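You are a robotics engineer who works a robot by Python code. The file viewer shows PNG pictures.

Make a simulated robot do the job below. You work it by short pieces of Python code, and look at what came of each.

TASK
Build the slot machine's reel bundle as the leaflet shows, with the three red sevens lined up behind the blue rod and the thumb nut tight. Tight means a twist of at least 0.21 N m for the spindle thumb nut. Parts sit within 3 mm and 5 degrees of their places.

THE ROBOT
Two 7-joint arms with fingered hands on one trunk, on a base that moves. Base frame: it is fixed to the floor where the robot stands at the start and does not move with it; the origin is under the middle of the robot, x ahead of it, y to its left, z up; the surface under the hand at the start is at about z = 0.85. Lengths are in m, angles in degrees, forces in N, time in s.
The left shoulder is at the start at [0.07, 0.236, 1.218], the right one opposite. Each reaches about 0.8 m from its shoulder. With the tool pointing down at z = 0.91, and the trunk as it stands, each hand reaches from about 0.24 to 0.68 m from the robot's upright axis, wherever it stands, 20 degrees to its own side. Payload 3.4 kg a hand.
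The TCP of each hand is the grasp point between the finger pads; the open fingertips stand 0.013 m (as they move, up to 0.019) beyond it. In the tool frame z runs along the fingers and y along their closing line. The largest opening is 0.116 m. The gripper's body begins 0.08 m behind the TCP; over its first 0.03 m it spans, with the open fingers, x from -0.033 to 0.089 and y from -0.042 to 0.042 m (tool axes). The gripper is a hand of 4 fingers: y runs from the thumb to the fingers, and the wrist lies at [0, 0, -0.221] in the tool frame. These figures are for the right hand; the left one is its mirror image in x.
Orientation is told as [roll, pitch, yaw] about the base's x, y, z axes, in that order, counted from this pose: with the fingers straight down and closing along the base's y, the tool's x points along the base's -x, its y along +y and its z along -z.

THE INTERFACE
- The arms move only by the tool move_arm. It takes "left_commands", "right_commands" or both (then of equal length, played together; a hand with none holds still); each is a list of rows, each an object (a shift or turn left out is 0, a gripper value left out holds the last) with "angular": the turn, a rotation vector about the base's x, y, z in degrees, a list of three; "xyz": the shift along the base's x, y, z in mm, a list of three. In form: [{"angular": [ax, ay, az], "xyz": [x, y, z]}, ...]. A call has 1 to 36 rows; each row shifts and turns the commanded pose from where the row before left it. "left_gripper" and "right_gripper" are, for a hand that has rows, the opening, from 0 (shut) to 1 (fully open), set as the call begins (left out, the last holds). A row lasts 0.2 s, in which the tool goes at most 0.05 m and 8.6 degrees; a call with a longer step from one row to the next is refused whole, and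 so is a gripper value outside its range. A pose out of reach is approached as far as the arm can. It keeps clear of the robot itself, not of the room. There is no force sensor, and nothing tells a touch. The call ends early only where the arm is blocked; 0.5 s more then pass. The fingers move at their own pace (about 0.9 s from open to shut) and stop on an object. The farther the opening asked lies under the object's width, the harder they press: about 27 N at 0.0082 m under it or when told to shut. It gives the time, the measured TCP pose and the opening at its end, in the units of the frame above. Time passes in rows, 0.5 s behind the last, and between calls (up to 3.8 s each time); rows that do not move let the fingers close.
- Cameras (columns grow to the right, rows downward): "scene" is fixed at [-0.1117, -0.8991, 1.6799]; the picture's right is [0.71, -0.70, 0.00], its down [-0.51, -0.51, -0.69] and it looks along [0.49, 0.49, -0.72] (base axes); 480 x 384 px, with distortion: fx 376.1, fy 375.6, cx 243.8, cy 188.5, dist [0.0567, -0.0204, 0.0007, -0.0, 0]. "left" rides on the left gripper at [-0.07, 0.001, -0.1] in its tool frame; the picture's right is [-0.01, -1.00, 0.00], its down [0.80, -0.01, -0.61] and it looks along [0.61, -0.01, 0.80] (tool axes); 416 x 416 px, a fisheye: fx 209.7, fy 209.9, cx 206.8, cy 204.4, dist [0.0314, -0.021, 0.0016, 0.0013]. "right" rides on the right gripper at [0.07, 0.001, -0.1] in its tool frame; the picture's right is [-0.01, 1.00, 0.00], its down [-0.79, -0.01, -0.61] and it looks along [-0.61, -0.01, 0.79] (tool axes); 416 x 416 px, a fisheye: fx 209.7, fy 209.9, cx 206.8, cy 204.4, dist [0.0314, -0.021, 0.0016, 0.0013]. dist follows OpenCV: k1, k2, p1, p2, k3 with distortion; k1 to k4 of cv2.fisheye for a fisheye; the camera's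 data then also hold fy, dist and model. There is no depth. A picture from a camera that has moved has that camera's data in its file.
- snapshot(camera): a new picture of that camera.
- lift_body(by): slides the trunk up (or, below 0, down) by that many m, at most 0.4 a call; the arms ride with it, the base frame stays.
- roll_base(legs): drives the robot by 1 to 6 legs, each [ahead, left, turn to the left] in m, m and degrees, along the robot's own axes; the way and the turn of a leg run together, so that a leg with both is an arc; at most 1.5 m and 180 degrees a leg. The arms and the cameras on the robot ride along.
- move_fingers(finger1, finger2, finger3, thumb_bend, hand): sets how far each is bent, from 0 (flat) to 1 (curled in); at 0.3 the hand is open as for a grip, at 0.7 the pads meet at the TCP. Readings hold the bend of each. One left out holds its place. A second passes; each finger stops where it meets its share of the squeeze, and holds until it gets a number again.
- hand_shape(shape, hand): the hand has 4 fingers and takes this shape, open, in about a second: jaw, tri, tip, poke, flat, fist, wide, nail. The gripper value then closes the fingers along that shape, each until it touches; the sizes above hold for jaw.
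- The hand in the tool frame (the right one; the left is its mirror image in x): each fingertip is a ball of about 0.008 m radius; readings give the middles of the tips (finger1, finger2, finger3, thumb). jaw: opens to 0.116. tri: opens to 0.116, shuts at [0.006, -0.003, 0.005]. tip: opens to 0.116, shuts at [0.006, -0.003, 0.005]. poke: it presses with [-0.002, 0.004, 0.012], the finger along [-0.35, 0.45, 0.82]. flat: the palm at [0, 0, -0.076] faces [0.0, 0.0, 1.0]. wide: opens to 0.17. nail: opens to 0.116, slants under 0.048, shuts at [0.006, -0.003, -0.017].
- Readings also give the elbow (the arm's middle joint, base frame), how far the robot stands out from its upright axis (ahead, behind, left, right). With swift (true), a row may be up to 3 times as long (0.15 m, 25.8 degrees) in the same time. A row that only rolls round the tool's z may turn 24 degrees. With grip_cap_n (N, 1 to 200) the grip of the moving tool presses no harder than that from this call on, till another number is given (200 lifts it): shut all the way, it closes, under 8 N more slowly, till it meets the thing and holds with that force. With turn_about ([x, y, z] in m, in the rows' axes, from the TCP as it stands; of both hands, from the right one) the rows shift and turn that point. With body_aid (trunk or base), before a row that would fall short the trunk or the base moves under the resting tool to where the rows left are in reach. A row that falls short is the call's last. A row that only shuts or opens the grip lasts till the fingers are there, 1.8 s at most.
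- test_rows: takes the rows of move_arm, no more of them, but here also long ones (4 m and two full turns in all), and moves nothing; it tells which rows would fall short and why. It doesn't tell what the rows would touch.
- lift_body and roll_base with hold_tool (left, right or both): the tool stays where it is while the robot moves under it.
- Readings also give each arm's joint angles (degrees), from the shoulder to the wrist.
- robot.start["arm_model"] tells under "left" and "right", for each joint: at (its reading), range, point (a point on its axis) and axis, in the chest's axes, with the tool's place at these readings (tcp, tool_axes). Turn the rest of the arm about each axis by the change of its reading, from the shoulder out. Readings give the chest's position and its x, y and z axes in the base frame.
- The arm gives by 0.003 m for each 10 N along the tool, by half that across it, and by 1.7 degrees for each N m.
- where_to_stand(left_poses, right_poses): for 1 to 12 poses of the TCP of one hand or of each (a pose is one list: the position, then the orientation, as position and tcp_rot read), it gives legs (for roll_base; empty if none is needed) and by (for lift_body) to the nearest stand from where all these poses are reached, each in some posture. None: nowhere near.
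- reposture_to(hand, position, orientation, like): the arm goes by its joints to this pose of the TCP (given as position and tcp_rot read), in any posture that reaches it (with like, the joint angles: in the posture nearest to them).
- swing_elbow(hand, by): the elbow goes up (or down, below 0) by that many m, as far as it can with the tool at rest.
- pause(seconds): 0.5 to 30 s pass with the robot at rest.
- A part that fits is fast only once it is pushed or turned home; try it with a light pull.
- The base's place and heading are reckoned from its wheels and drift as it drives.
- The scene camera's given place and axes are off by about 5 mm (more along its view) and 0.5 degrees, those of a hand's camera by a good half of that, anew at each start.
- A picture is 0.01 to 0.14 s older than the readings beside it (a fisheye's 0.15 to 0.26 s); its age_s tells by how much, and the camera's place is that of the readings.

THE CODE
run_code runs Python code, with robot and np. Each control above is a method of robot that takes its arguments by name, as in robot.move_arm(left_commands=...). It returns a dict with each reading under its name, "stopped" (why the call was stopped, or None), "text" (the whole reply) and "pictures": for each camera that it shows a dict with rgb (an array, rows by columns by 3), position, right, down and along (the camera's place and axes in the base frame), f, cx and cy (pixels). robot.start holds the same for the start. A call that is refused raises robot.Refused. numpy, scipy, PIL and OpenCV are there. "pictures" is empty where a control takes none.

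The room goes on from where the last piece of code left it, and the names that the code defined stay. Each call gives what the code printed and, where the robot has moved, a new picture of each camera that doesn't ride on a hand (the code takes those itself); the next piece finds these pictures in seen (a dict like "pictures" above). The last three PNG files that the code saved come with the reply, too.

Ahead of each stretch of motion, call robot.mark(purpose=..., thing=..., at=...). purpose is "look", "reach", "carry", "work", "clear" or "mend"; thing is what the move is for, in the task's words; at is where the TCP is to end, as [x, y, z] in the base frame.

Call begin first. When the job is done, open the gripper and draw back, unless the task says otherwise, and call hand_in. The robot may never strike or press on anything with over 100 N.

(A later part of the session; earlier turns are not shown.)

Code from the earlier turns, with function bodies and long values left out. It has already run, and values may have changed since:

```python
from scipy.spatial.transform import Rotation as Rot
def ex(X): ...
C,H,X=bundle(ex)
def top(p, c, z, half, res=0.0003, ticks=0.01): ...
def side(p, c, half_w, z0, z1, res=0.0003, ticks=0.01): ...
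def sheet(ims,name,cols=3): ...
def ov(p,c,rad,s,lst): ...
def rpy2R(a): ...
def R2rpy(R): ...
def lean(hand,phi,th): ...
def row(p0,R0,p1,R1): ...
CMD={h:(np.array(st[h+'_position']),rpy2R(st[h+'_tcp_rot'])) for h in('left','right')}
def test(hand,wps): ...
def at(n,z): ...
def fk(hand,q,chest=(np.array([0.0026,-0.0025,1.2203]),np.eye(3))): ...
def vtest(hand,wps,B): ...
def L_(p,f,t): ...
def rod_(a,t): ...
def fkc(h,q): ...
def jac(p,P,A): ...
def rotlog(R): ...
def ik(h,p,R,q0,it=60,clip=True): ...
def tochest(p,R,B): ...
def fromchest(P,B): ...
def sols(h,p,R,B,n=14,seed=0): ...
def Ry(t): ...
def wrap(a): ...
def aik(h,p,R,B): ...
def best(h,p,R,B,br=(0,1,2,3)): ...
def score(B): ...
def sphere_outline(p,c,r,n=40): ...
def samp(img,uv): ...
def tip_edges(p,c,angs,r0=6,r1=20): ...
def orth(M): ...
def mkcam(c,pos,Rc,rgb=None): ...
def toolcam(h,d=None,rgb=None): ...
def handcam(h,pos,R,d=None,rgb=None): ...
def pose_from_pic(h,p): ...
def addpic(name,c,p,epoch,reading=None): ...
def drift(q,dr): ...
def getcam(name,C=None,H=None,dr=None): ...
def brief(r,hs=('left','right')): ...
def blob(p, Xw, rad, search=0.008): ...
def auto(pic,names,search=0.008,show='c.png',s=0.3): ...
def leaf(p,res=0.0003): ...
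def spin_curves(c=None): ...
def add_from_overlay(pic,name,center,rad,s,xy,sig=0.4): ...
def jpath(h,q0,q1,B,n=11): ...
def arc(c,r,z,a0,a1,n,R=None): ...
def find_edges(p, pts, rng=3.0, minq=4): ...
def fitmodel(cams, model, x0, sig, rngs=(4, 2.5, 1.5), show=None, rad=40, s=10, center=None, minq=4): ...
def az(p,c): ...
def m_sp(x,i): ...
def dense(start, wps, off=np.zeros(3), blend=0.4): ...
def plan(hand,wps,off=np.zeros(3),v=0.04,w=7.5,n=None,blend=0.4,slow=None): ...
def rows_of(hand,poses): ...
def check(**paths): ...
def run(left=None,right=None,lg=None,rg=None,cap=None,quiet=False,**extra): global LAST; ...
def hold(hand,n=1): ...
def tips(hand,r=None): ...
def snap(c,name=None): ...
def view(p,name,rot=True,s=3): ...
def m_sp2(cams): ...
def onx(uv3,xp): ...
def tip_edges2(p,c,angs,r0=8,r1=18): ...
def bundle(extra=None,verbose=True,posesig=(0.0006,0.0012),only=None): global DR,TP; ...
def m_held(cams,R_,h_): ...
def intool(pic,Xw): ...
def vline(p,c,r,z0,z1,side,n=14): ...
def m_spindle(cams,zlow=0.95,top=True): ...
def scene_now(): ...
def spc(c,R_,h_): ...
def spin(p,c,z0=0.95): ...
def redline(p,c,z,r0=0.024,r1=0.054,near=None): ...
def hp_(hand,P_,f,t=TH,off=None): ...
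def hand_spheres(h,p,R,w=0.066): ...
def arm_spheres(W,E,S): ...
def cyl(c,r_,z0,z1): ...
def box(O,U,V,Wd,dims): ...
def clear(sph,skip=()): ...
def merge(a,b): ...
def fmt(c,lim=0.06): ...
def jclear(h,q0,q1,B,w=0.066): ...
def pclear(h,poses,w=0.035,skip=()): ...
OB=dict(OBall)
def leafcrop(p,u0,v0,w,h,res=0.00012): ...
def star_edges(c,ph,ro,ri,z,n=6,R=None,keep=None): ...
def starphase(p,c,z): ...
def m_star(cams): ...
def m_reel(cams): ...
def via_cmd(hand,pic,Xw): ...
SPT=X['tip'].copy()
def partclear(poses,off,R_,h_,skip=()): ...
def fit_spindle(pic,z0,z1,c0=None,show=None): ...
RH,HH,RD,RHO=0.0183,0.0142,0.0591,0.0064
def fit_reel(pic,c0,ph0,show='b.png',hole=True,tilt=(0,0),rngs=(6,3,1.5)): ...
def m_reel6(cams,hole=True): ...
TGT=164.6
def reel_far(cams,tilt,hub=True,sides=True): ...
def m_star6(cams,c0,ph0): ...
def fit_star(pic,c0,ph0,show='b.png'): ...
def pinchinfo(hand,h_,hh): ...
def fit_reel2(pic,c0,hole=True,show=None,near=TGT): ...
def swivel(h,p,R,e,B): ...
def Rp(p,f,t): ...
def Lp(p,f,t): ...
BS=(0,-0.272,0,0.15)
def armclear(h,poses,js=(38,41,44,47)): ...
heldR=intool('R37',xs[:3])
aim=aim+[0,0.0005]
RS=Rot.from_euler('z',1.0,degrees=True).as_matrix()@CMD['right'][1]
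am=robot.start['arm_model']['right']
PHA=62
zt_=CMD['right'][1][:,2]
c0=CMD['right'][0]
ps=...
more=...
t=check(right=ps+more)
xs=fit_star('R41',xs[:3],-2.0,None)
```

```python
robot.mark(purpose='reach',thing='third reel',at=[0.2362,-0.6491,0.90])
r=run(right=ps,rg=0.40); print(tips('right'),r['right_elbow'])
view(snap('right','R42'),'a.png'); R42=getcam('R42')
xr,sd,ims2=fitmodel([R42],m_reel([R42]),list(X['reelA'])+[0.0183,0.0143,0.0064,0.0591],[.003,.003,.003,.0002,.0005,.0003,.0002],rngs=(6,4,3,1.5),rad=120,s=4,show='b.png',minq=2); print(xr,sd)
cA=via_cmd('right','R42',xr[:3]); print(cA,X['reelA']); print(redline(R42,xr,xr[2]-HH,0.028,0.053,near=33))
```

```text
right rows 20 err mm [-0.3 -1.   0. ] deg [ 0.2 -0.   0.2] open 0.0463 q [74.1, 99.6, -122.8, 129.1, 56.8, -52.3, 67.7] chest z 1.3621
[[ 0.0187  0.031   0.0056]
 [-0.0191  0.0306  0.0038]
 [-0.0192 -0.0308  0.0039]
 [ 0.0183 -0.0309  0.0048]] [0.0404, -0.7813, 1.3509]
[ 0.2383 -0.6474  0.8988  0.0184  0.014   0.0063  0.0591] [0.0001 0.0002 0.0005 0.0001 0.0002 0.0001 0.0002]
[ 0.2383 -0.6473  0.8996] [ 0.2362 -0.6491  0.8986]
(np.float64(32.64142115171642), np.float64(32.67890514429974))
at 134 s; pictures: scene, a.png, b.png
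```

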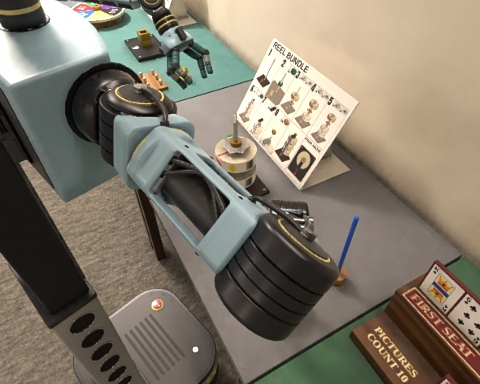

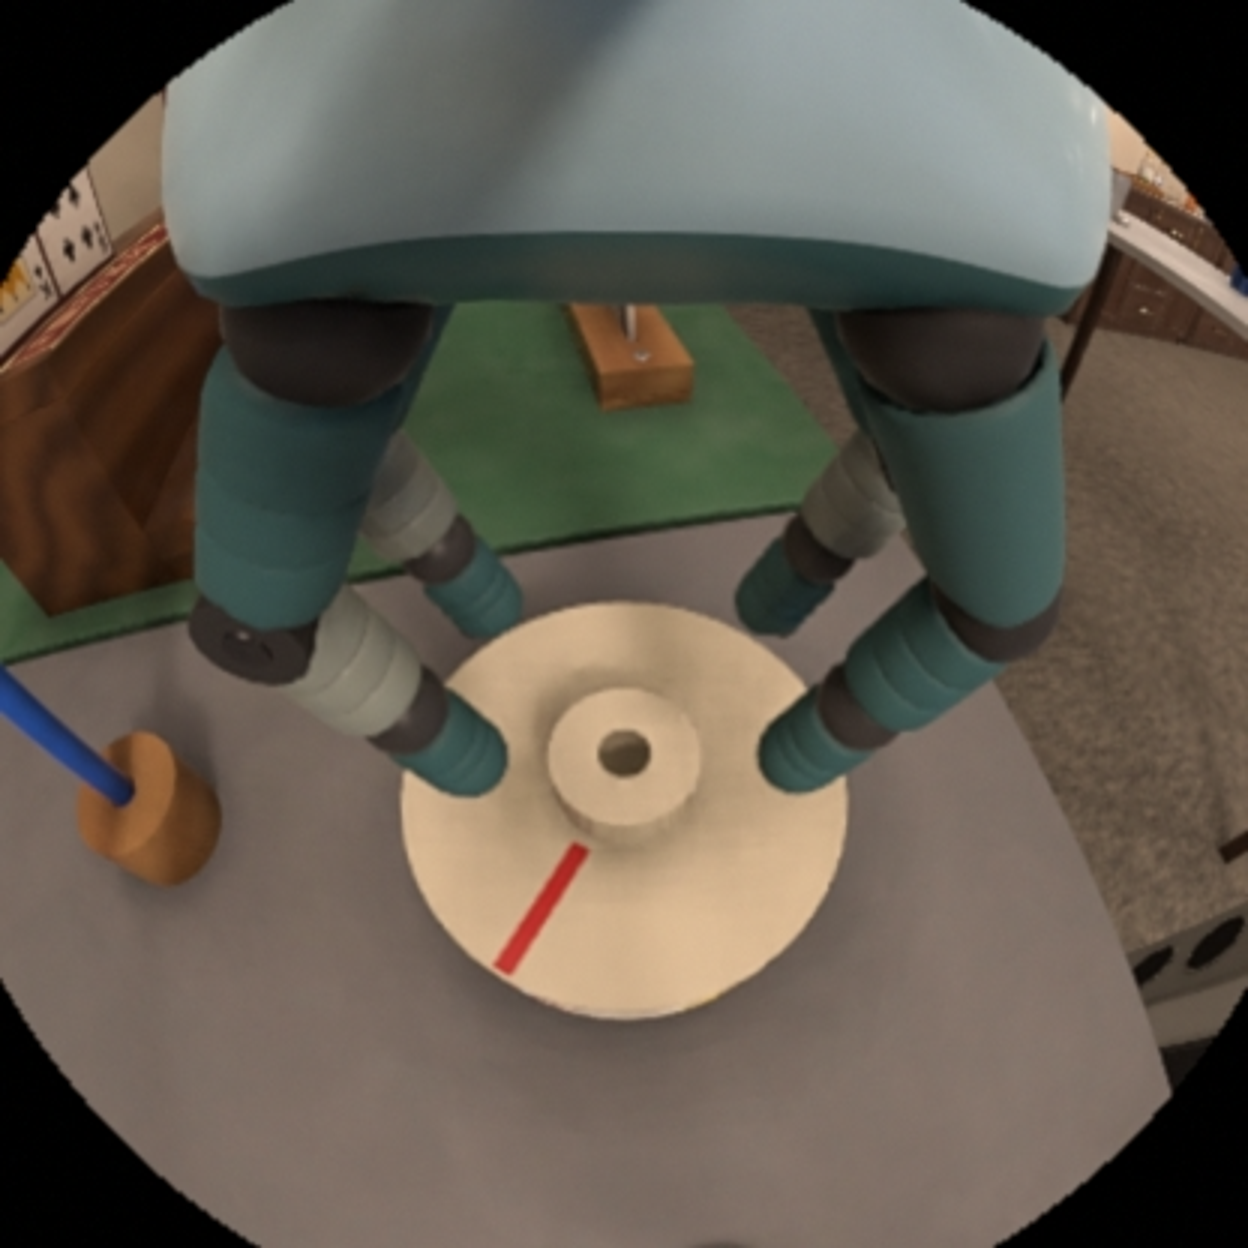

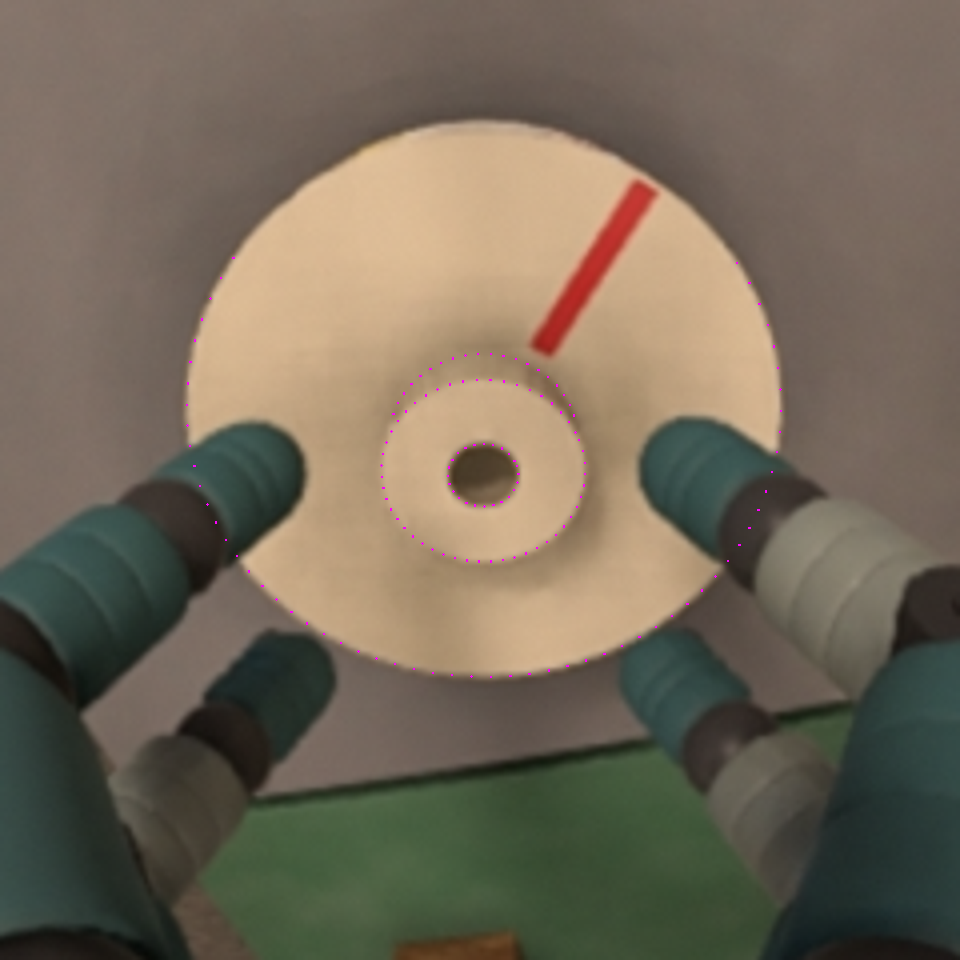

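```python
RP=CMD['right'][1]; offV=np.array([-0.0003,0.0,0.0015])
ps=plan('right',[(cA,RP)],offV,v=0.014,slow=((0,0.014),(0.005,0.007)))
r=run(right=ps)
def m_reelV(cams):
    def f(x,i):
        c=x[:3]; a=az(cams[i],c); Rt=Rot.from_rotvec([x[3],x[4],0]).as_matrix()
        return [arc(c,RH,0,a-28,a+28,12,Rt),arc(c,RH,0,a+68,a+110,8,Rt),arc(c,RH,0,a-110,a-68,8,Rt),arc(c,RH,0,a+155,a+205,10,Rt),arc(c,RHO,0,0,350,24,Rt),
                arc(c,RD,-HH,a-60,a+60,30,Rt),arc(c,RD,-HH,a+160,a+200,14,Rt)]
    return f
def fit_reelV(pic,c0,near,show='b.png',hole=True):
    p=getcam(pic); m=m_reelV([p]); mm=m if hole else (lambda x,i:[c for k,c in enumerate(m(x,i)) if k!=4])
    x,sd,ims=fitmodel([p],mm,list(c0)+[0,0],[.004,.004,.003,.04,.04],rngs=(6,4,3,1.5),rad=130,s=4,show=show,minq=2)
    ln=redline(p,x,x[2]-HH,0.034,0.053,near=near)
    print('reel',x[:3],'tilt',np.round(np.degrees(x[3:5]),1),'line',np.round(ln,1),'sd',sd[:3],'tool',intool(pic,x[:3])); return np.append(x,ln[0])
view(snap('right','R43'),'a.png'); xr=fit_reelV('R43',cA,33); print(tips('right'))
```

```text
right rows 5 err mm [-1.2  1.3 -0.6] deg [0.3 0.1 0.2] open 0.0463 q [71.5, 90.7, -127.1, 122.2, 52.6, -45.4, 74.6] chest z 1.3682
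reel [ 0.2373 -0.6481  0.8986] tilt [ 0.1 -0.2] line [32.5 32.7] sd [0.0001 0.0001 0.0001] tool [-0.0017  0.0004  0.0016]
[[ 0.0187  0.031   0.0056]
 [-0.0191  0.0306  0.0038]
 [-0.0192 -0.0308  0.0039]
 [ 0.0183 -0.0309  0.0048]]
at 135 s; pictures: scene, a.png, b.png
```

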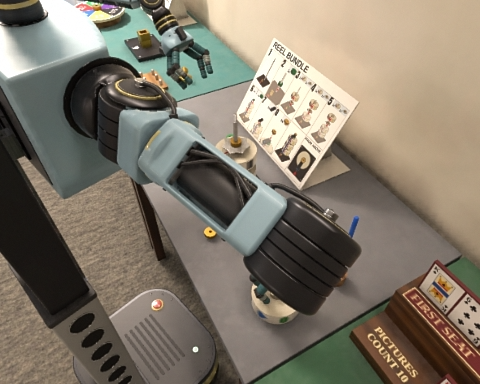

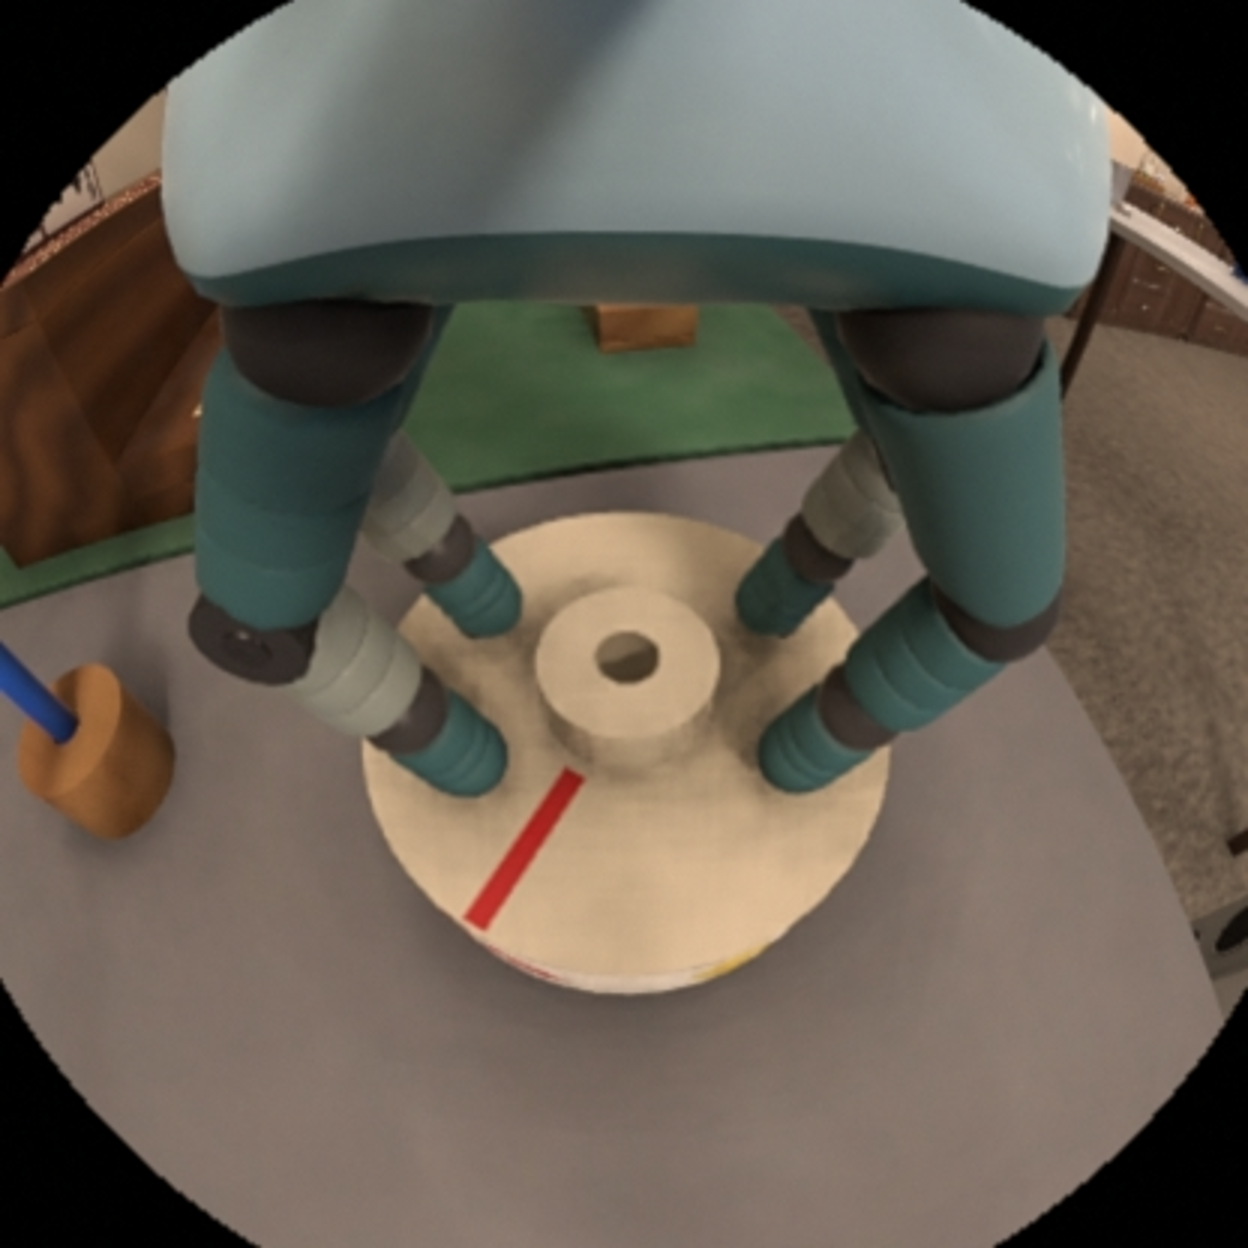

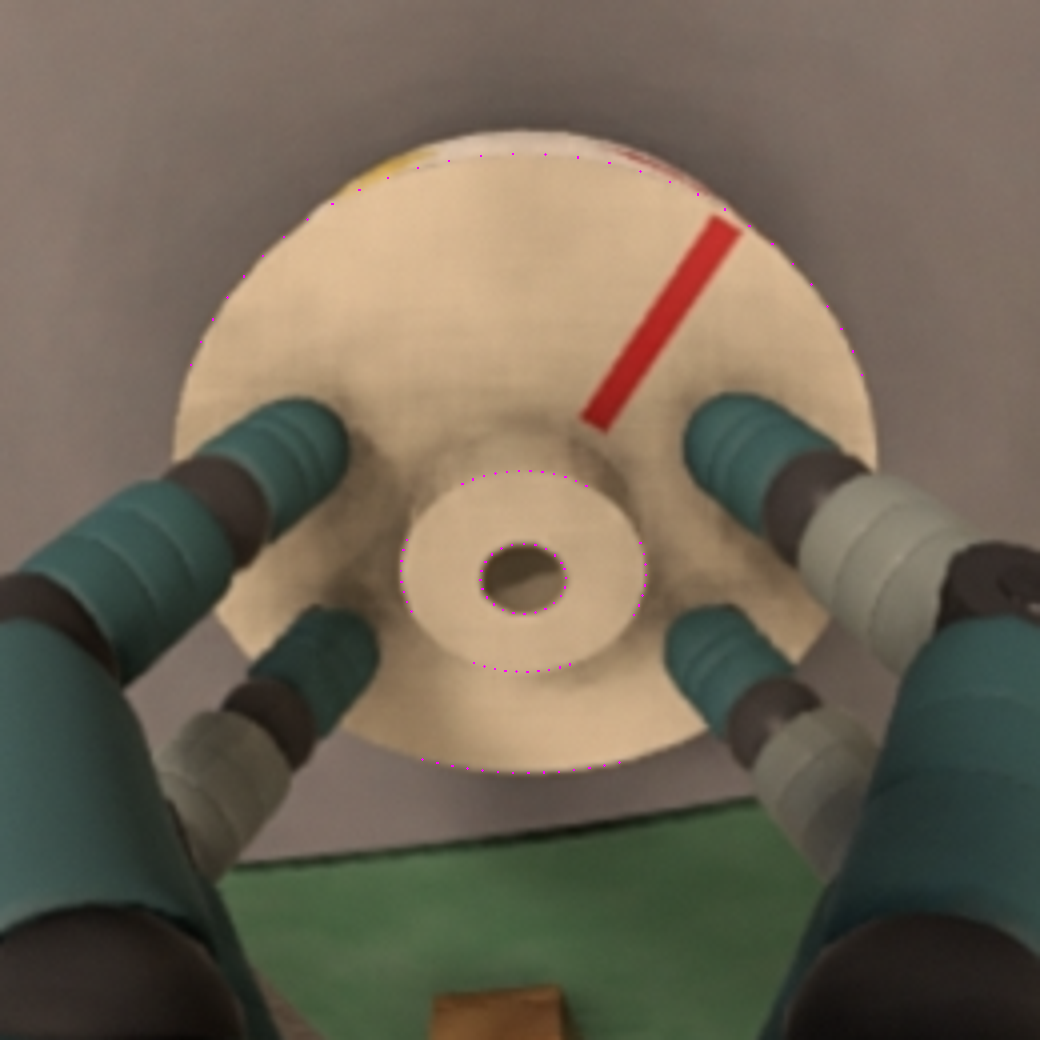

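```python
p_,R_c=CMD['right']
r=run(right=[(p_+R_c@[-0.0013,0.0003,0.0003],R_c)]*5,rg=0.06,cap=24); print(tips('right'),r['right_bend'])
view(snap('right','R44'),'a.png'); xr=fit_reelV('R44',xr[:3],33)
```

```text
right rows 5 err mm [ 0.2  0.2 -1.5] deg [ 0.2 -0.   0.2] open 0.0155 q [71.5, 90.8, -127.0, 121.8, 52.8, -45.2, 74.2] chest z 1.3682
[[ 0.0193  0.0112  0.0033]
 [-0.0192  0.013   0.0027]
 [-0.0194 -0.0128  0.0029]
 [ 0.0196 -0.0082  0.0012]] [0.68, 0.67, 0.67, 0.66]
reel [ 0.2369 -0.6486  0.9012] tilt [ 1.1 -0.1] line [34.5 34.3] sd [0.0001 0.0001 0.0001] tool [-0.0006 -0.0007 -0.0013]
at 137 s; pictures: scene, a.png, b.png
```

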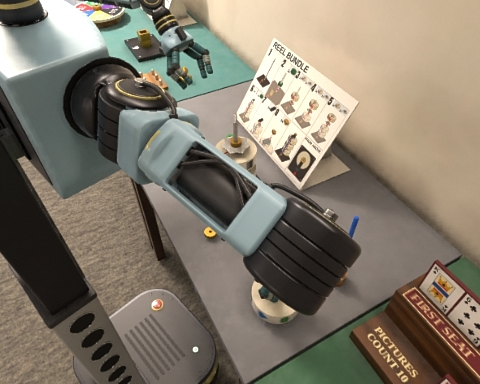

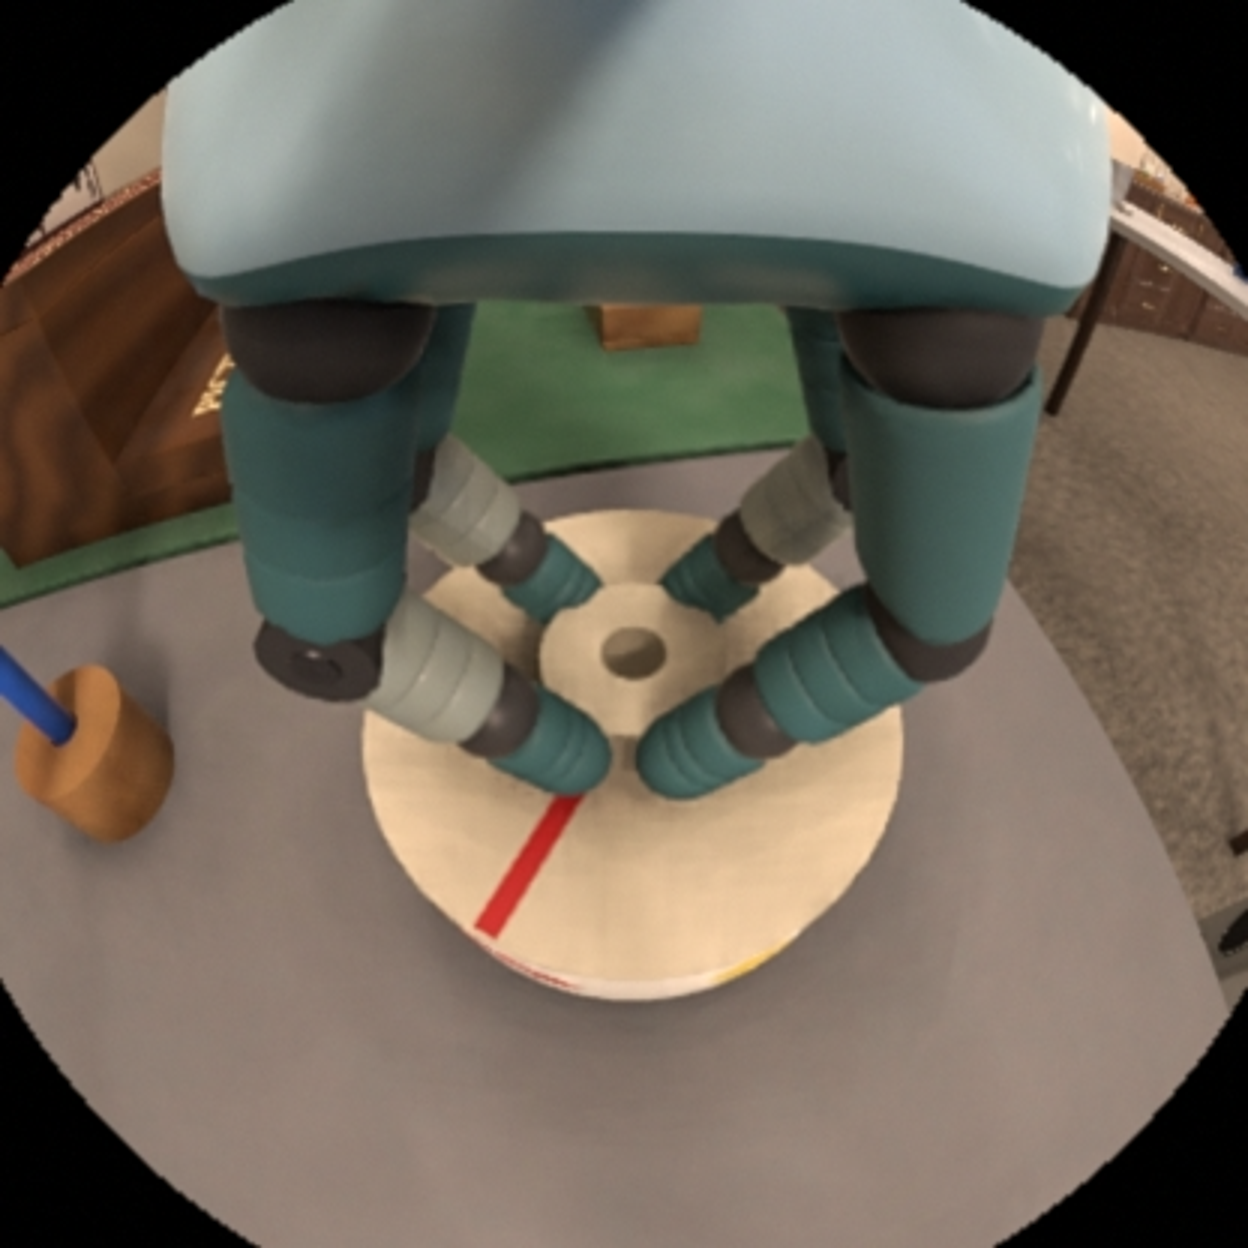

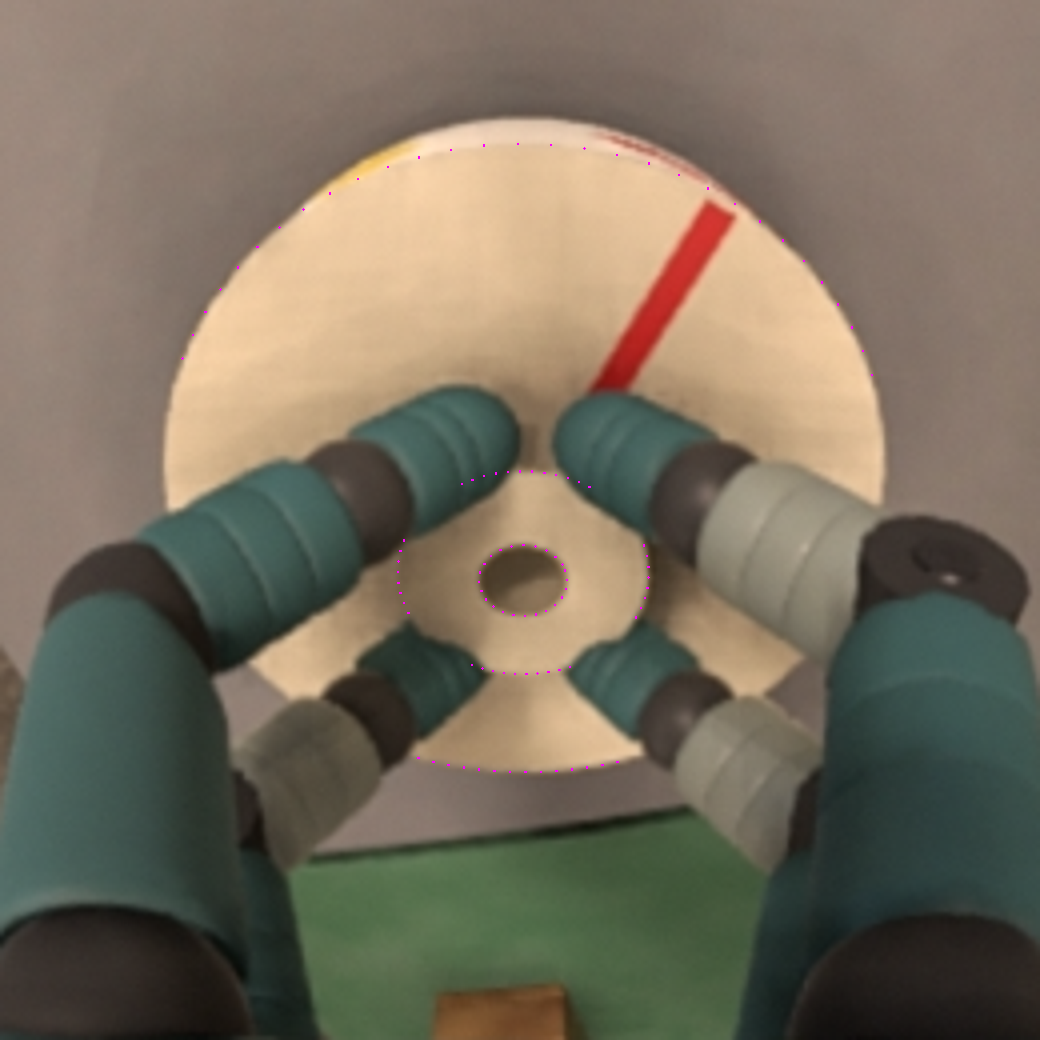

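```python
OB.pop('reelA',None)
heldR=intool('R44',xr[:3]); dA=TGT+0.4-xr[5]
c0=CMD['right'][0]+CMD['right'][1]@heldR
aim=np.array([0.4297,-0.3105]); RS=lean('right',PHA+dA,0)
ps=plan('right',[(c0+[0.004,0.004,0.05],lean('right',PHA+4,0)),Rp([0.32,-0.535,1.06],PHA+45,0),Rp([0.395,-0.43,1.18],PHA+92,0),([aim[0],aim[1],1.111+0.049+0.014],RS)],heldR,v=0.04,w=7.5,slow=((0.008,0.007),(0.0,0.010)))
print(pclear('right',ps,0.015)); print(partclear(ps,heldR,0.059,0.049)); armclear('right',ps[::3])
down=[([aim[0],aim[1],z]-RS@heldR,RS) for z in np.linspace(1.15,1.07,4)]
t=check(right=ps+down); print(len(ps),t)
if 'every row' in t:
    robot.mark(purpose='carry',thing='third reel',at=[float(v) for v in down[-1][0]])
    r=run(right=ps); print(tips('right'))
    view(snap('right','R45'),'a.png'); snap('left','L45')
    xr=fit_reelV('R45',CMD['right'][0]+CMD['right'][1]@heldR,TGT)
    side(getcam('L45'),SPT,0.08,1.06,1.20,0.00014).save('c.png')
```

```text
table 41 (tip), spindle 48 (tip)
table 7 (part), spindle 12 (part)
 swivel 38 
 swivel 41 
 swivel 44 
 swivel 47 
23 every row is in reach
right rows 23 err mm [ 0.9 -0.7 -1.4] deg [0.1 0.  0. ] open 0.0139 q [95.2, 25.6, -90.7, 102.1, 94.8, -90.4, -26.2] chest z 1.3662
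[[ 0.0193  0.0112  0.0033]
 [-0.0189  0.0118  0.0034]
 [-0.0195 -0.0139  0.0019]
 [ 0.0221 -0.0067  0.0011]]
reel [ 0.4308 -0.3109  1.173 ] tilt [-1.9  1.8] line [164.3 163.5] sd [0.0001 0.0001 0.0001] tool [-0.0014 -0.0008 -0.001 ]
at 143 s; pictures: scene, a.png, b.png, c.png
```

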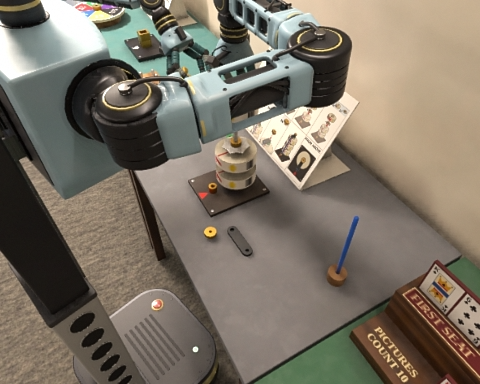

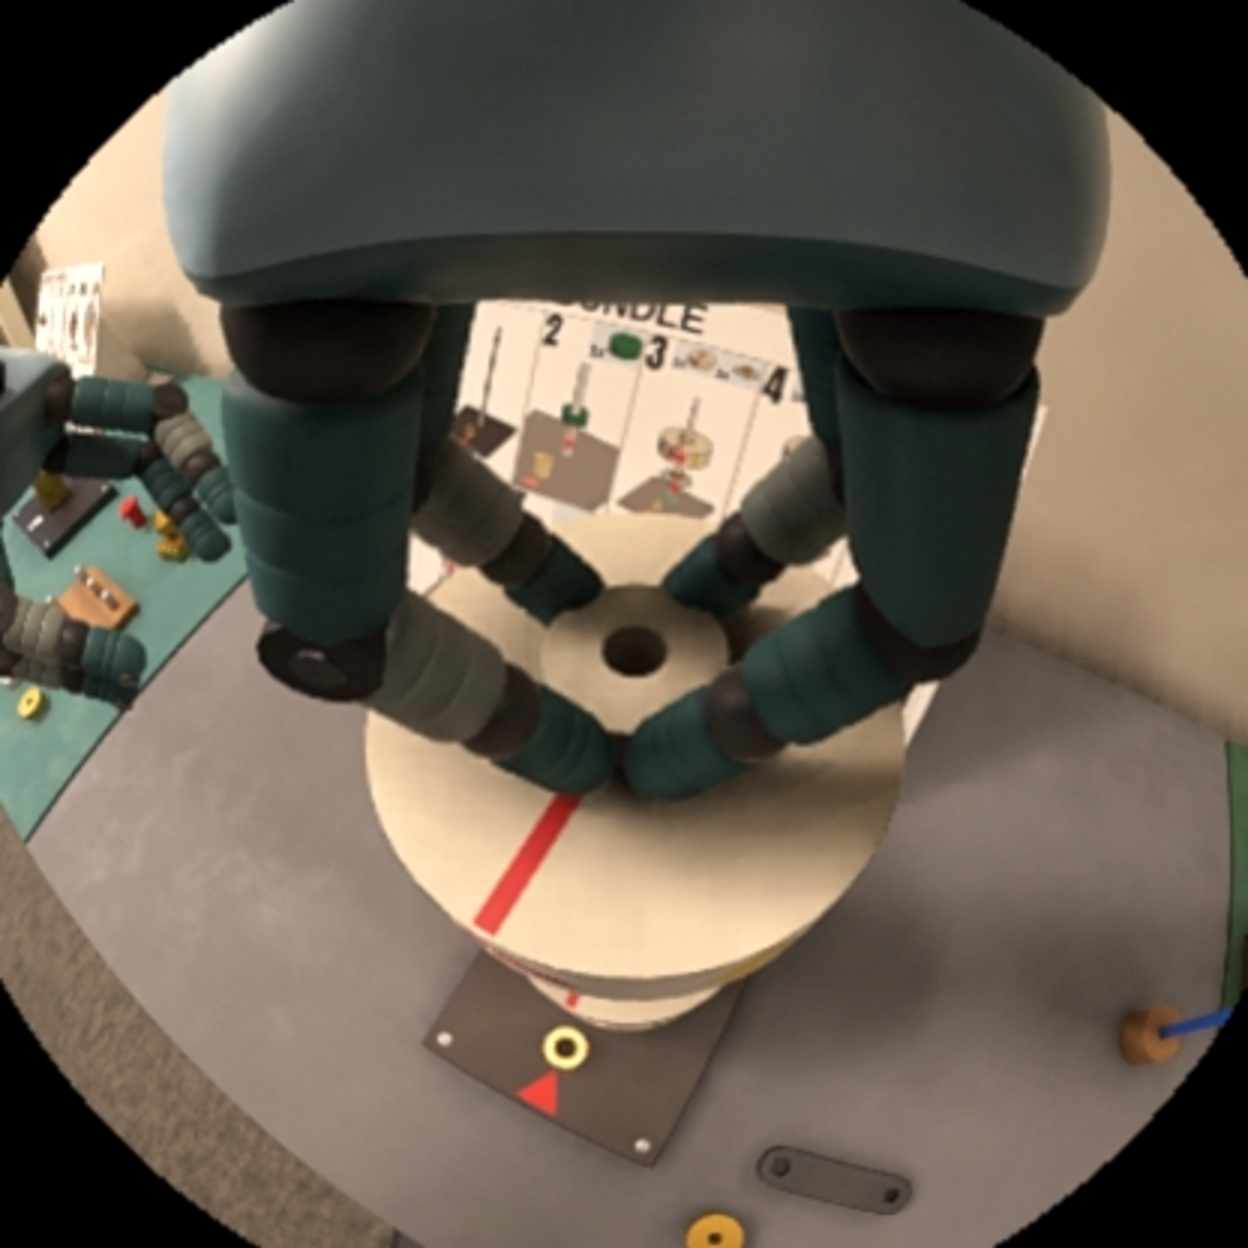

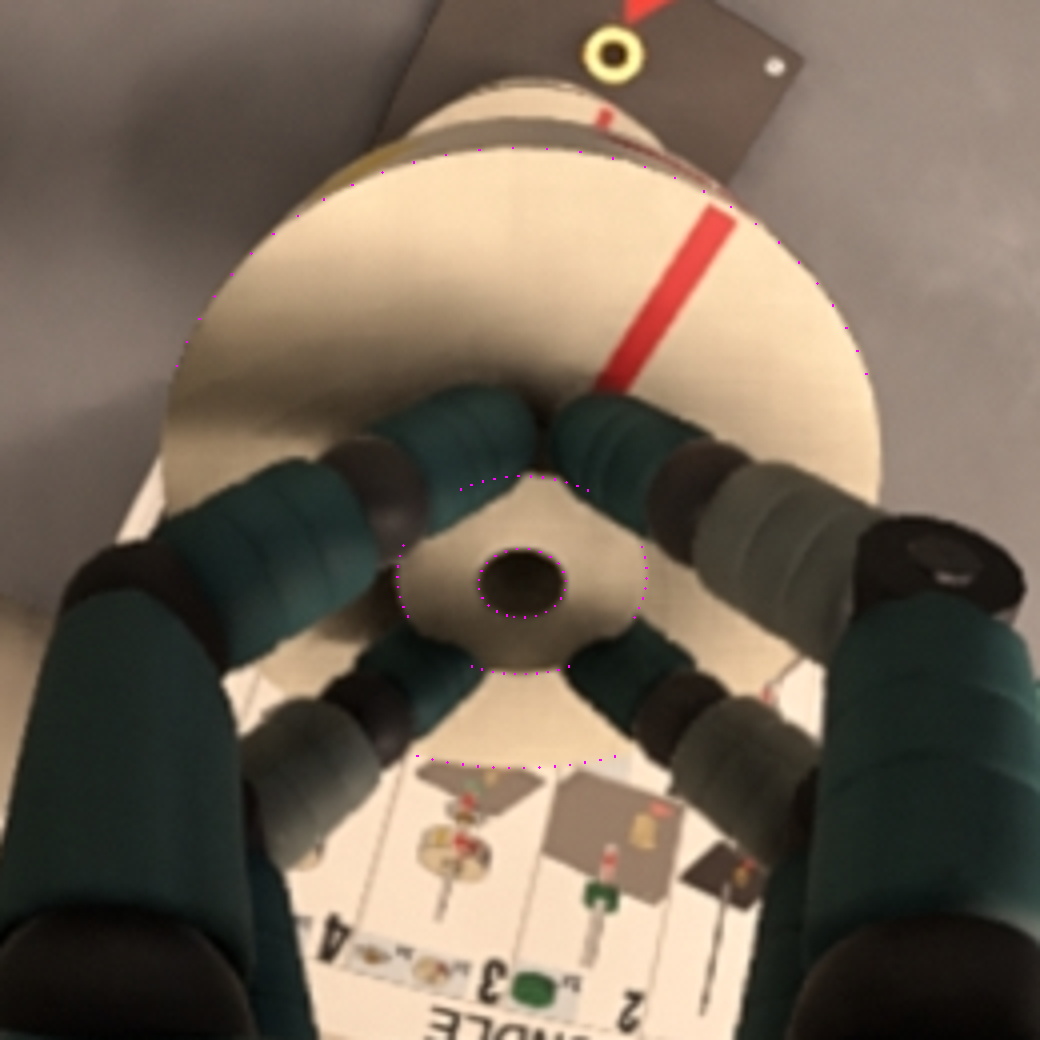

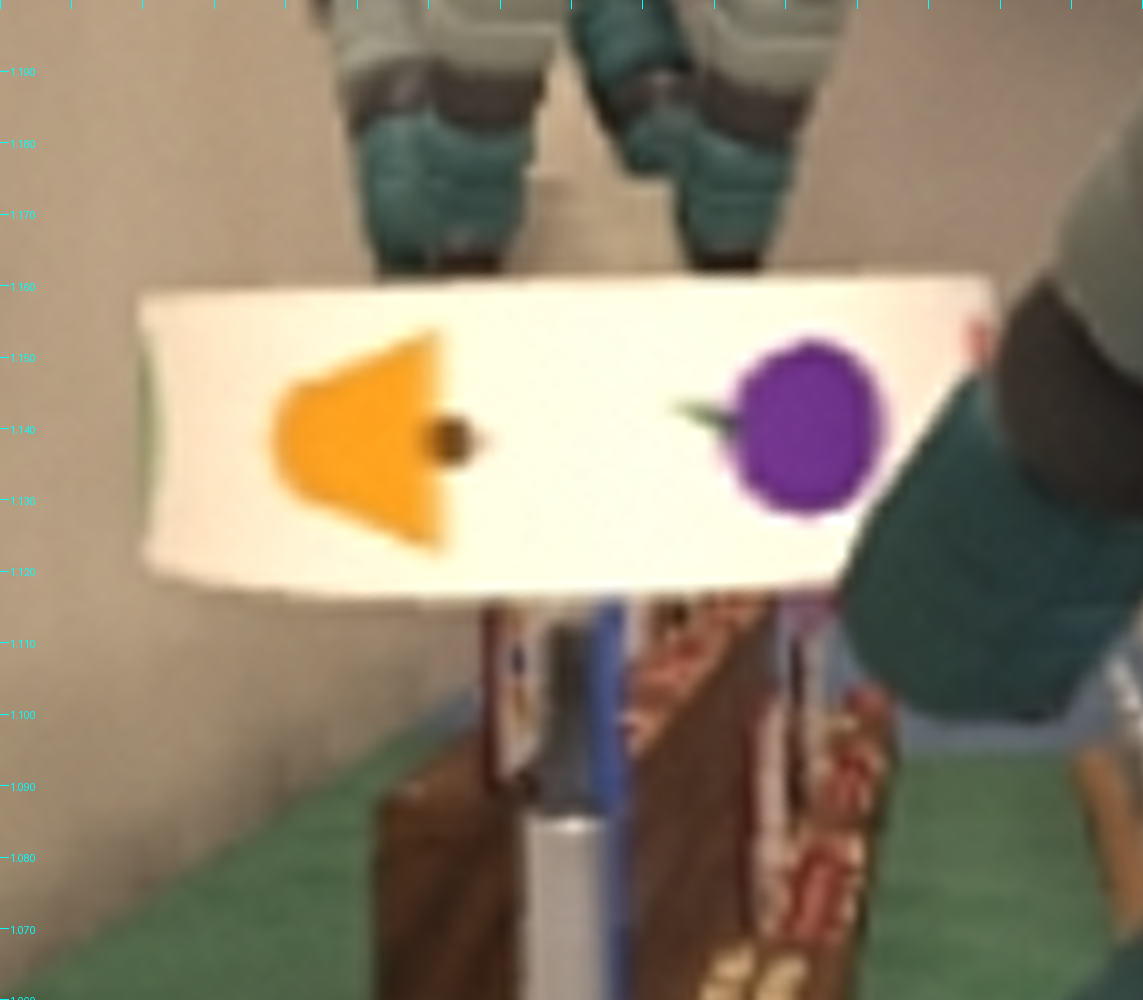

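```python
R45=getcam('R45')
for n,rad in(('sock',0.011),('sNL',0.004),('sNR',0.004)):
    try:
        b=blob(R45,X[n],rad); print(n,b)
    except Exception as e: print(n,e)
ims=[top(R45,X[n],X[n][2],0.02,0.0001,0.005) for n in('sock','sNL','sNR')]
sheet(ims,'a.png')
L45=getcam('L45')
def m_far(p):
    def f(x,i):
        c=x[:3]; a=az(p,c); Rt=Rot.from_rotvec([x[3],x[4],0]).as_matrix(); d=np.linalg.norm(p['position'][:2]-np.array(c[:2])); b=np.degrees(np.arccos(RD/d))
        out=[arc(c,RD,-HH,a-70,a+70,40,Rt),arc(c,RD,-0.0495,a-70,a+25,30,Rt)]
        for sg,z1 in((1,-0.024),(-1,-0.046)):
            t=np.radians(a+sg*b); out.append(np.array(c)+np.stack([np.full(12,RD*np.cos(t)),np.full(12,RD*np.sin(t)),np.linspace(-HH-0.002,z1,12)],1)@Rt.T)
        return out
    return f
xf,sd,ims=fitmodel([L45],m_far(L45),xr[:5],[.003,.003,.002,.03,.03],rngs=(3,2,1.5),rad=70,s=7,show='b.png'); print(xf,np.degrees(xf[3:5]),sd)
print(fit_spindle('L45',1.03,1.08))
```

```text
sock (array([ 0.3535, -0.2924,  0.8827]), np.float64(-107.16666666666667))
sNL (array([ 0.332 , -0.2073,  0.8602]), np.float64(19.0))
sNR (array([ 0.3033, -0.3407,  0.8602]), np.float64(4.666666666666671))
[ 0.4295 -0.3119  1.1734 -0.0111  0.0259] [-0.6338  1.4836] [0.0002 0.0006 0.0003 0.0057 0.0022]
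L45 spindle [ 0.4305 -0.3111  0.0057] az 85
(array([ 0.4305, -0.3111,  0.0057]), array([-0.9968,  0.0802]))
at 143 s; pictures: a.png, b.png
```

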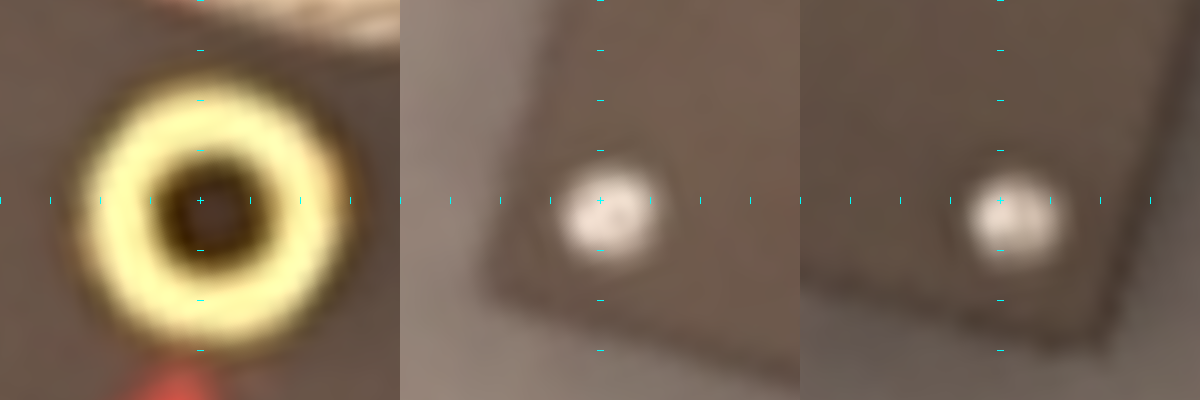

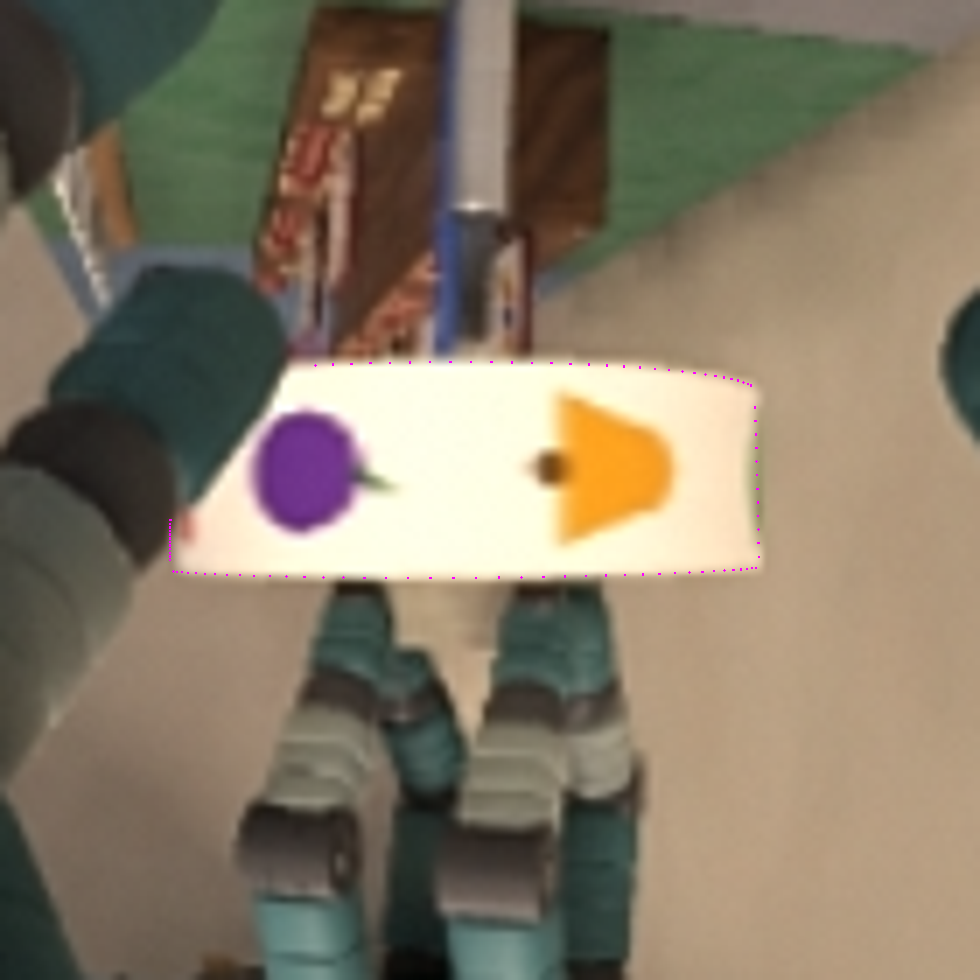

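```python
heldR=intool('R45',xr[:3]); cur=CMD['right'][0]+CMD['right'][1]@heldR; aim=cur[:2]+[-0.0003,0.0]
RS=Rot.from_euler('z',0.8,degrees=True).as_matrix()@Rot.from_rotvec([1.4,-1.6,0],degrees=True).as_matrix()@CMD['right'][1]
ps=plan('right',[([aim[0],aim[1],1.164],RS,0.1),([aim[0],aim[1],1.136],RS,0.1),([aim[0],aim[1],1.122],RS)],heldR,v=0.010,w=2.5,slow=((0,0.008),(0.012,0.005)))
t=check(right=ps); print(t)
r=run(right=ps); print(tips('right')); view(snap('right','R46'),'a.png'); snap('left','L46')
xr=fit_reelV('R46',CMD['right'][0]+CMD['right'][1]@heldR,TGT,None)
side(getcam('L46'),SPT,0.08,1.0,1.14,0.00014).save('c.png')
```

```text
every row is in reach
right rows 8 err mm [-0.3 -0.4  0. ] deg [-0.   0.4  0. ] open 0.014 q [89.9, 27.0, -93.9, 104.3, 87.9, -84.3, -26.1] chest z 1.3662
[[ 0.019   0.0094  0.0032]
 [-0.0189  0.0118  0.0034]
 [-0.0195 -0.0139  0.0019]
 [ 0.0212 -0.0057  0.0007]]
reel [ 0.4302 -0.3106  1.1215] tilt [0.5 0.5] line [164.4 164.7] sd [0.0001 0.0001 0.0001] tool [-0.0013 -0.0012 -0.001 ]
at 144 s; pictures: scene, a.png, c.png
```

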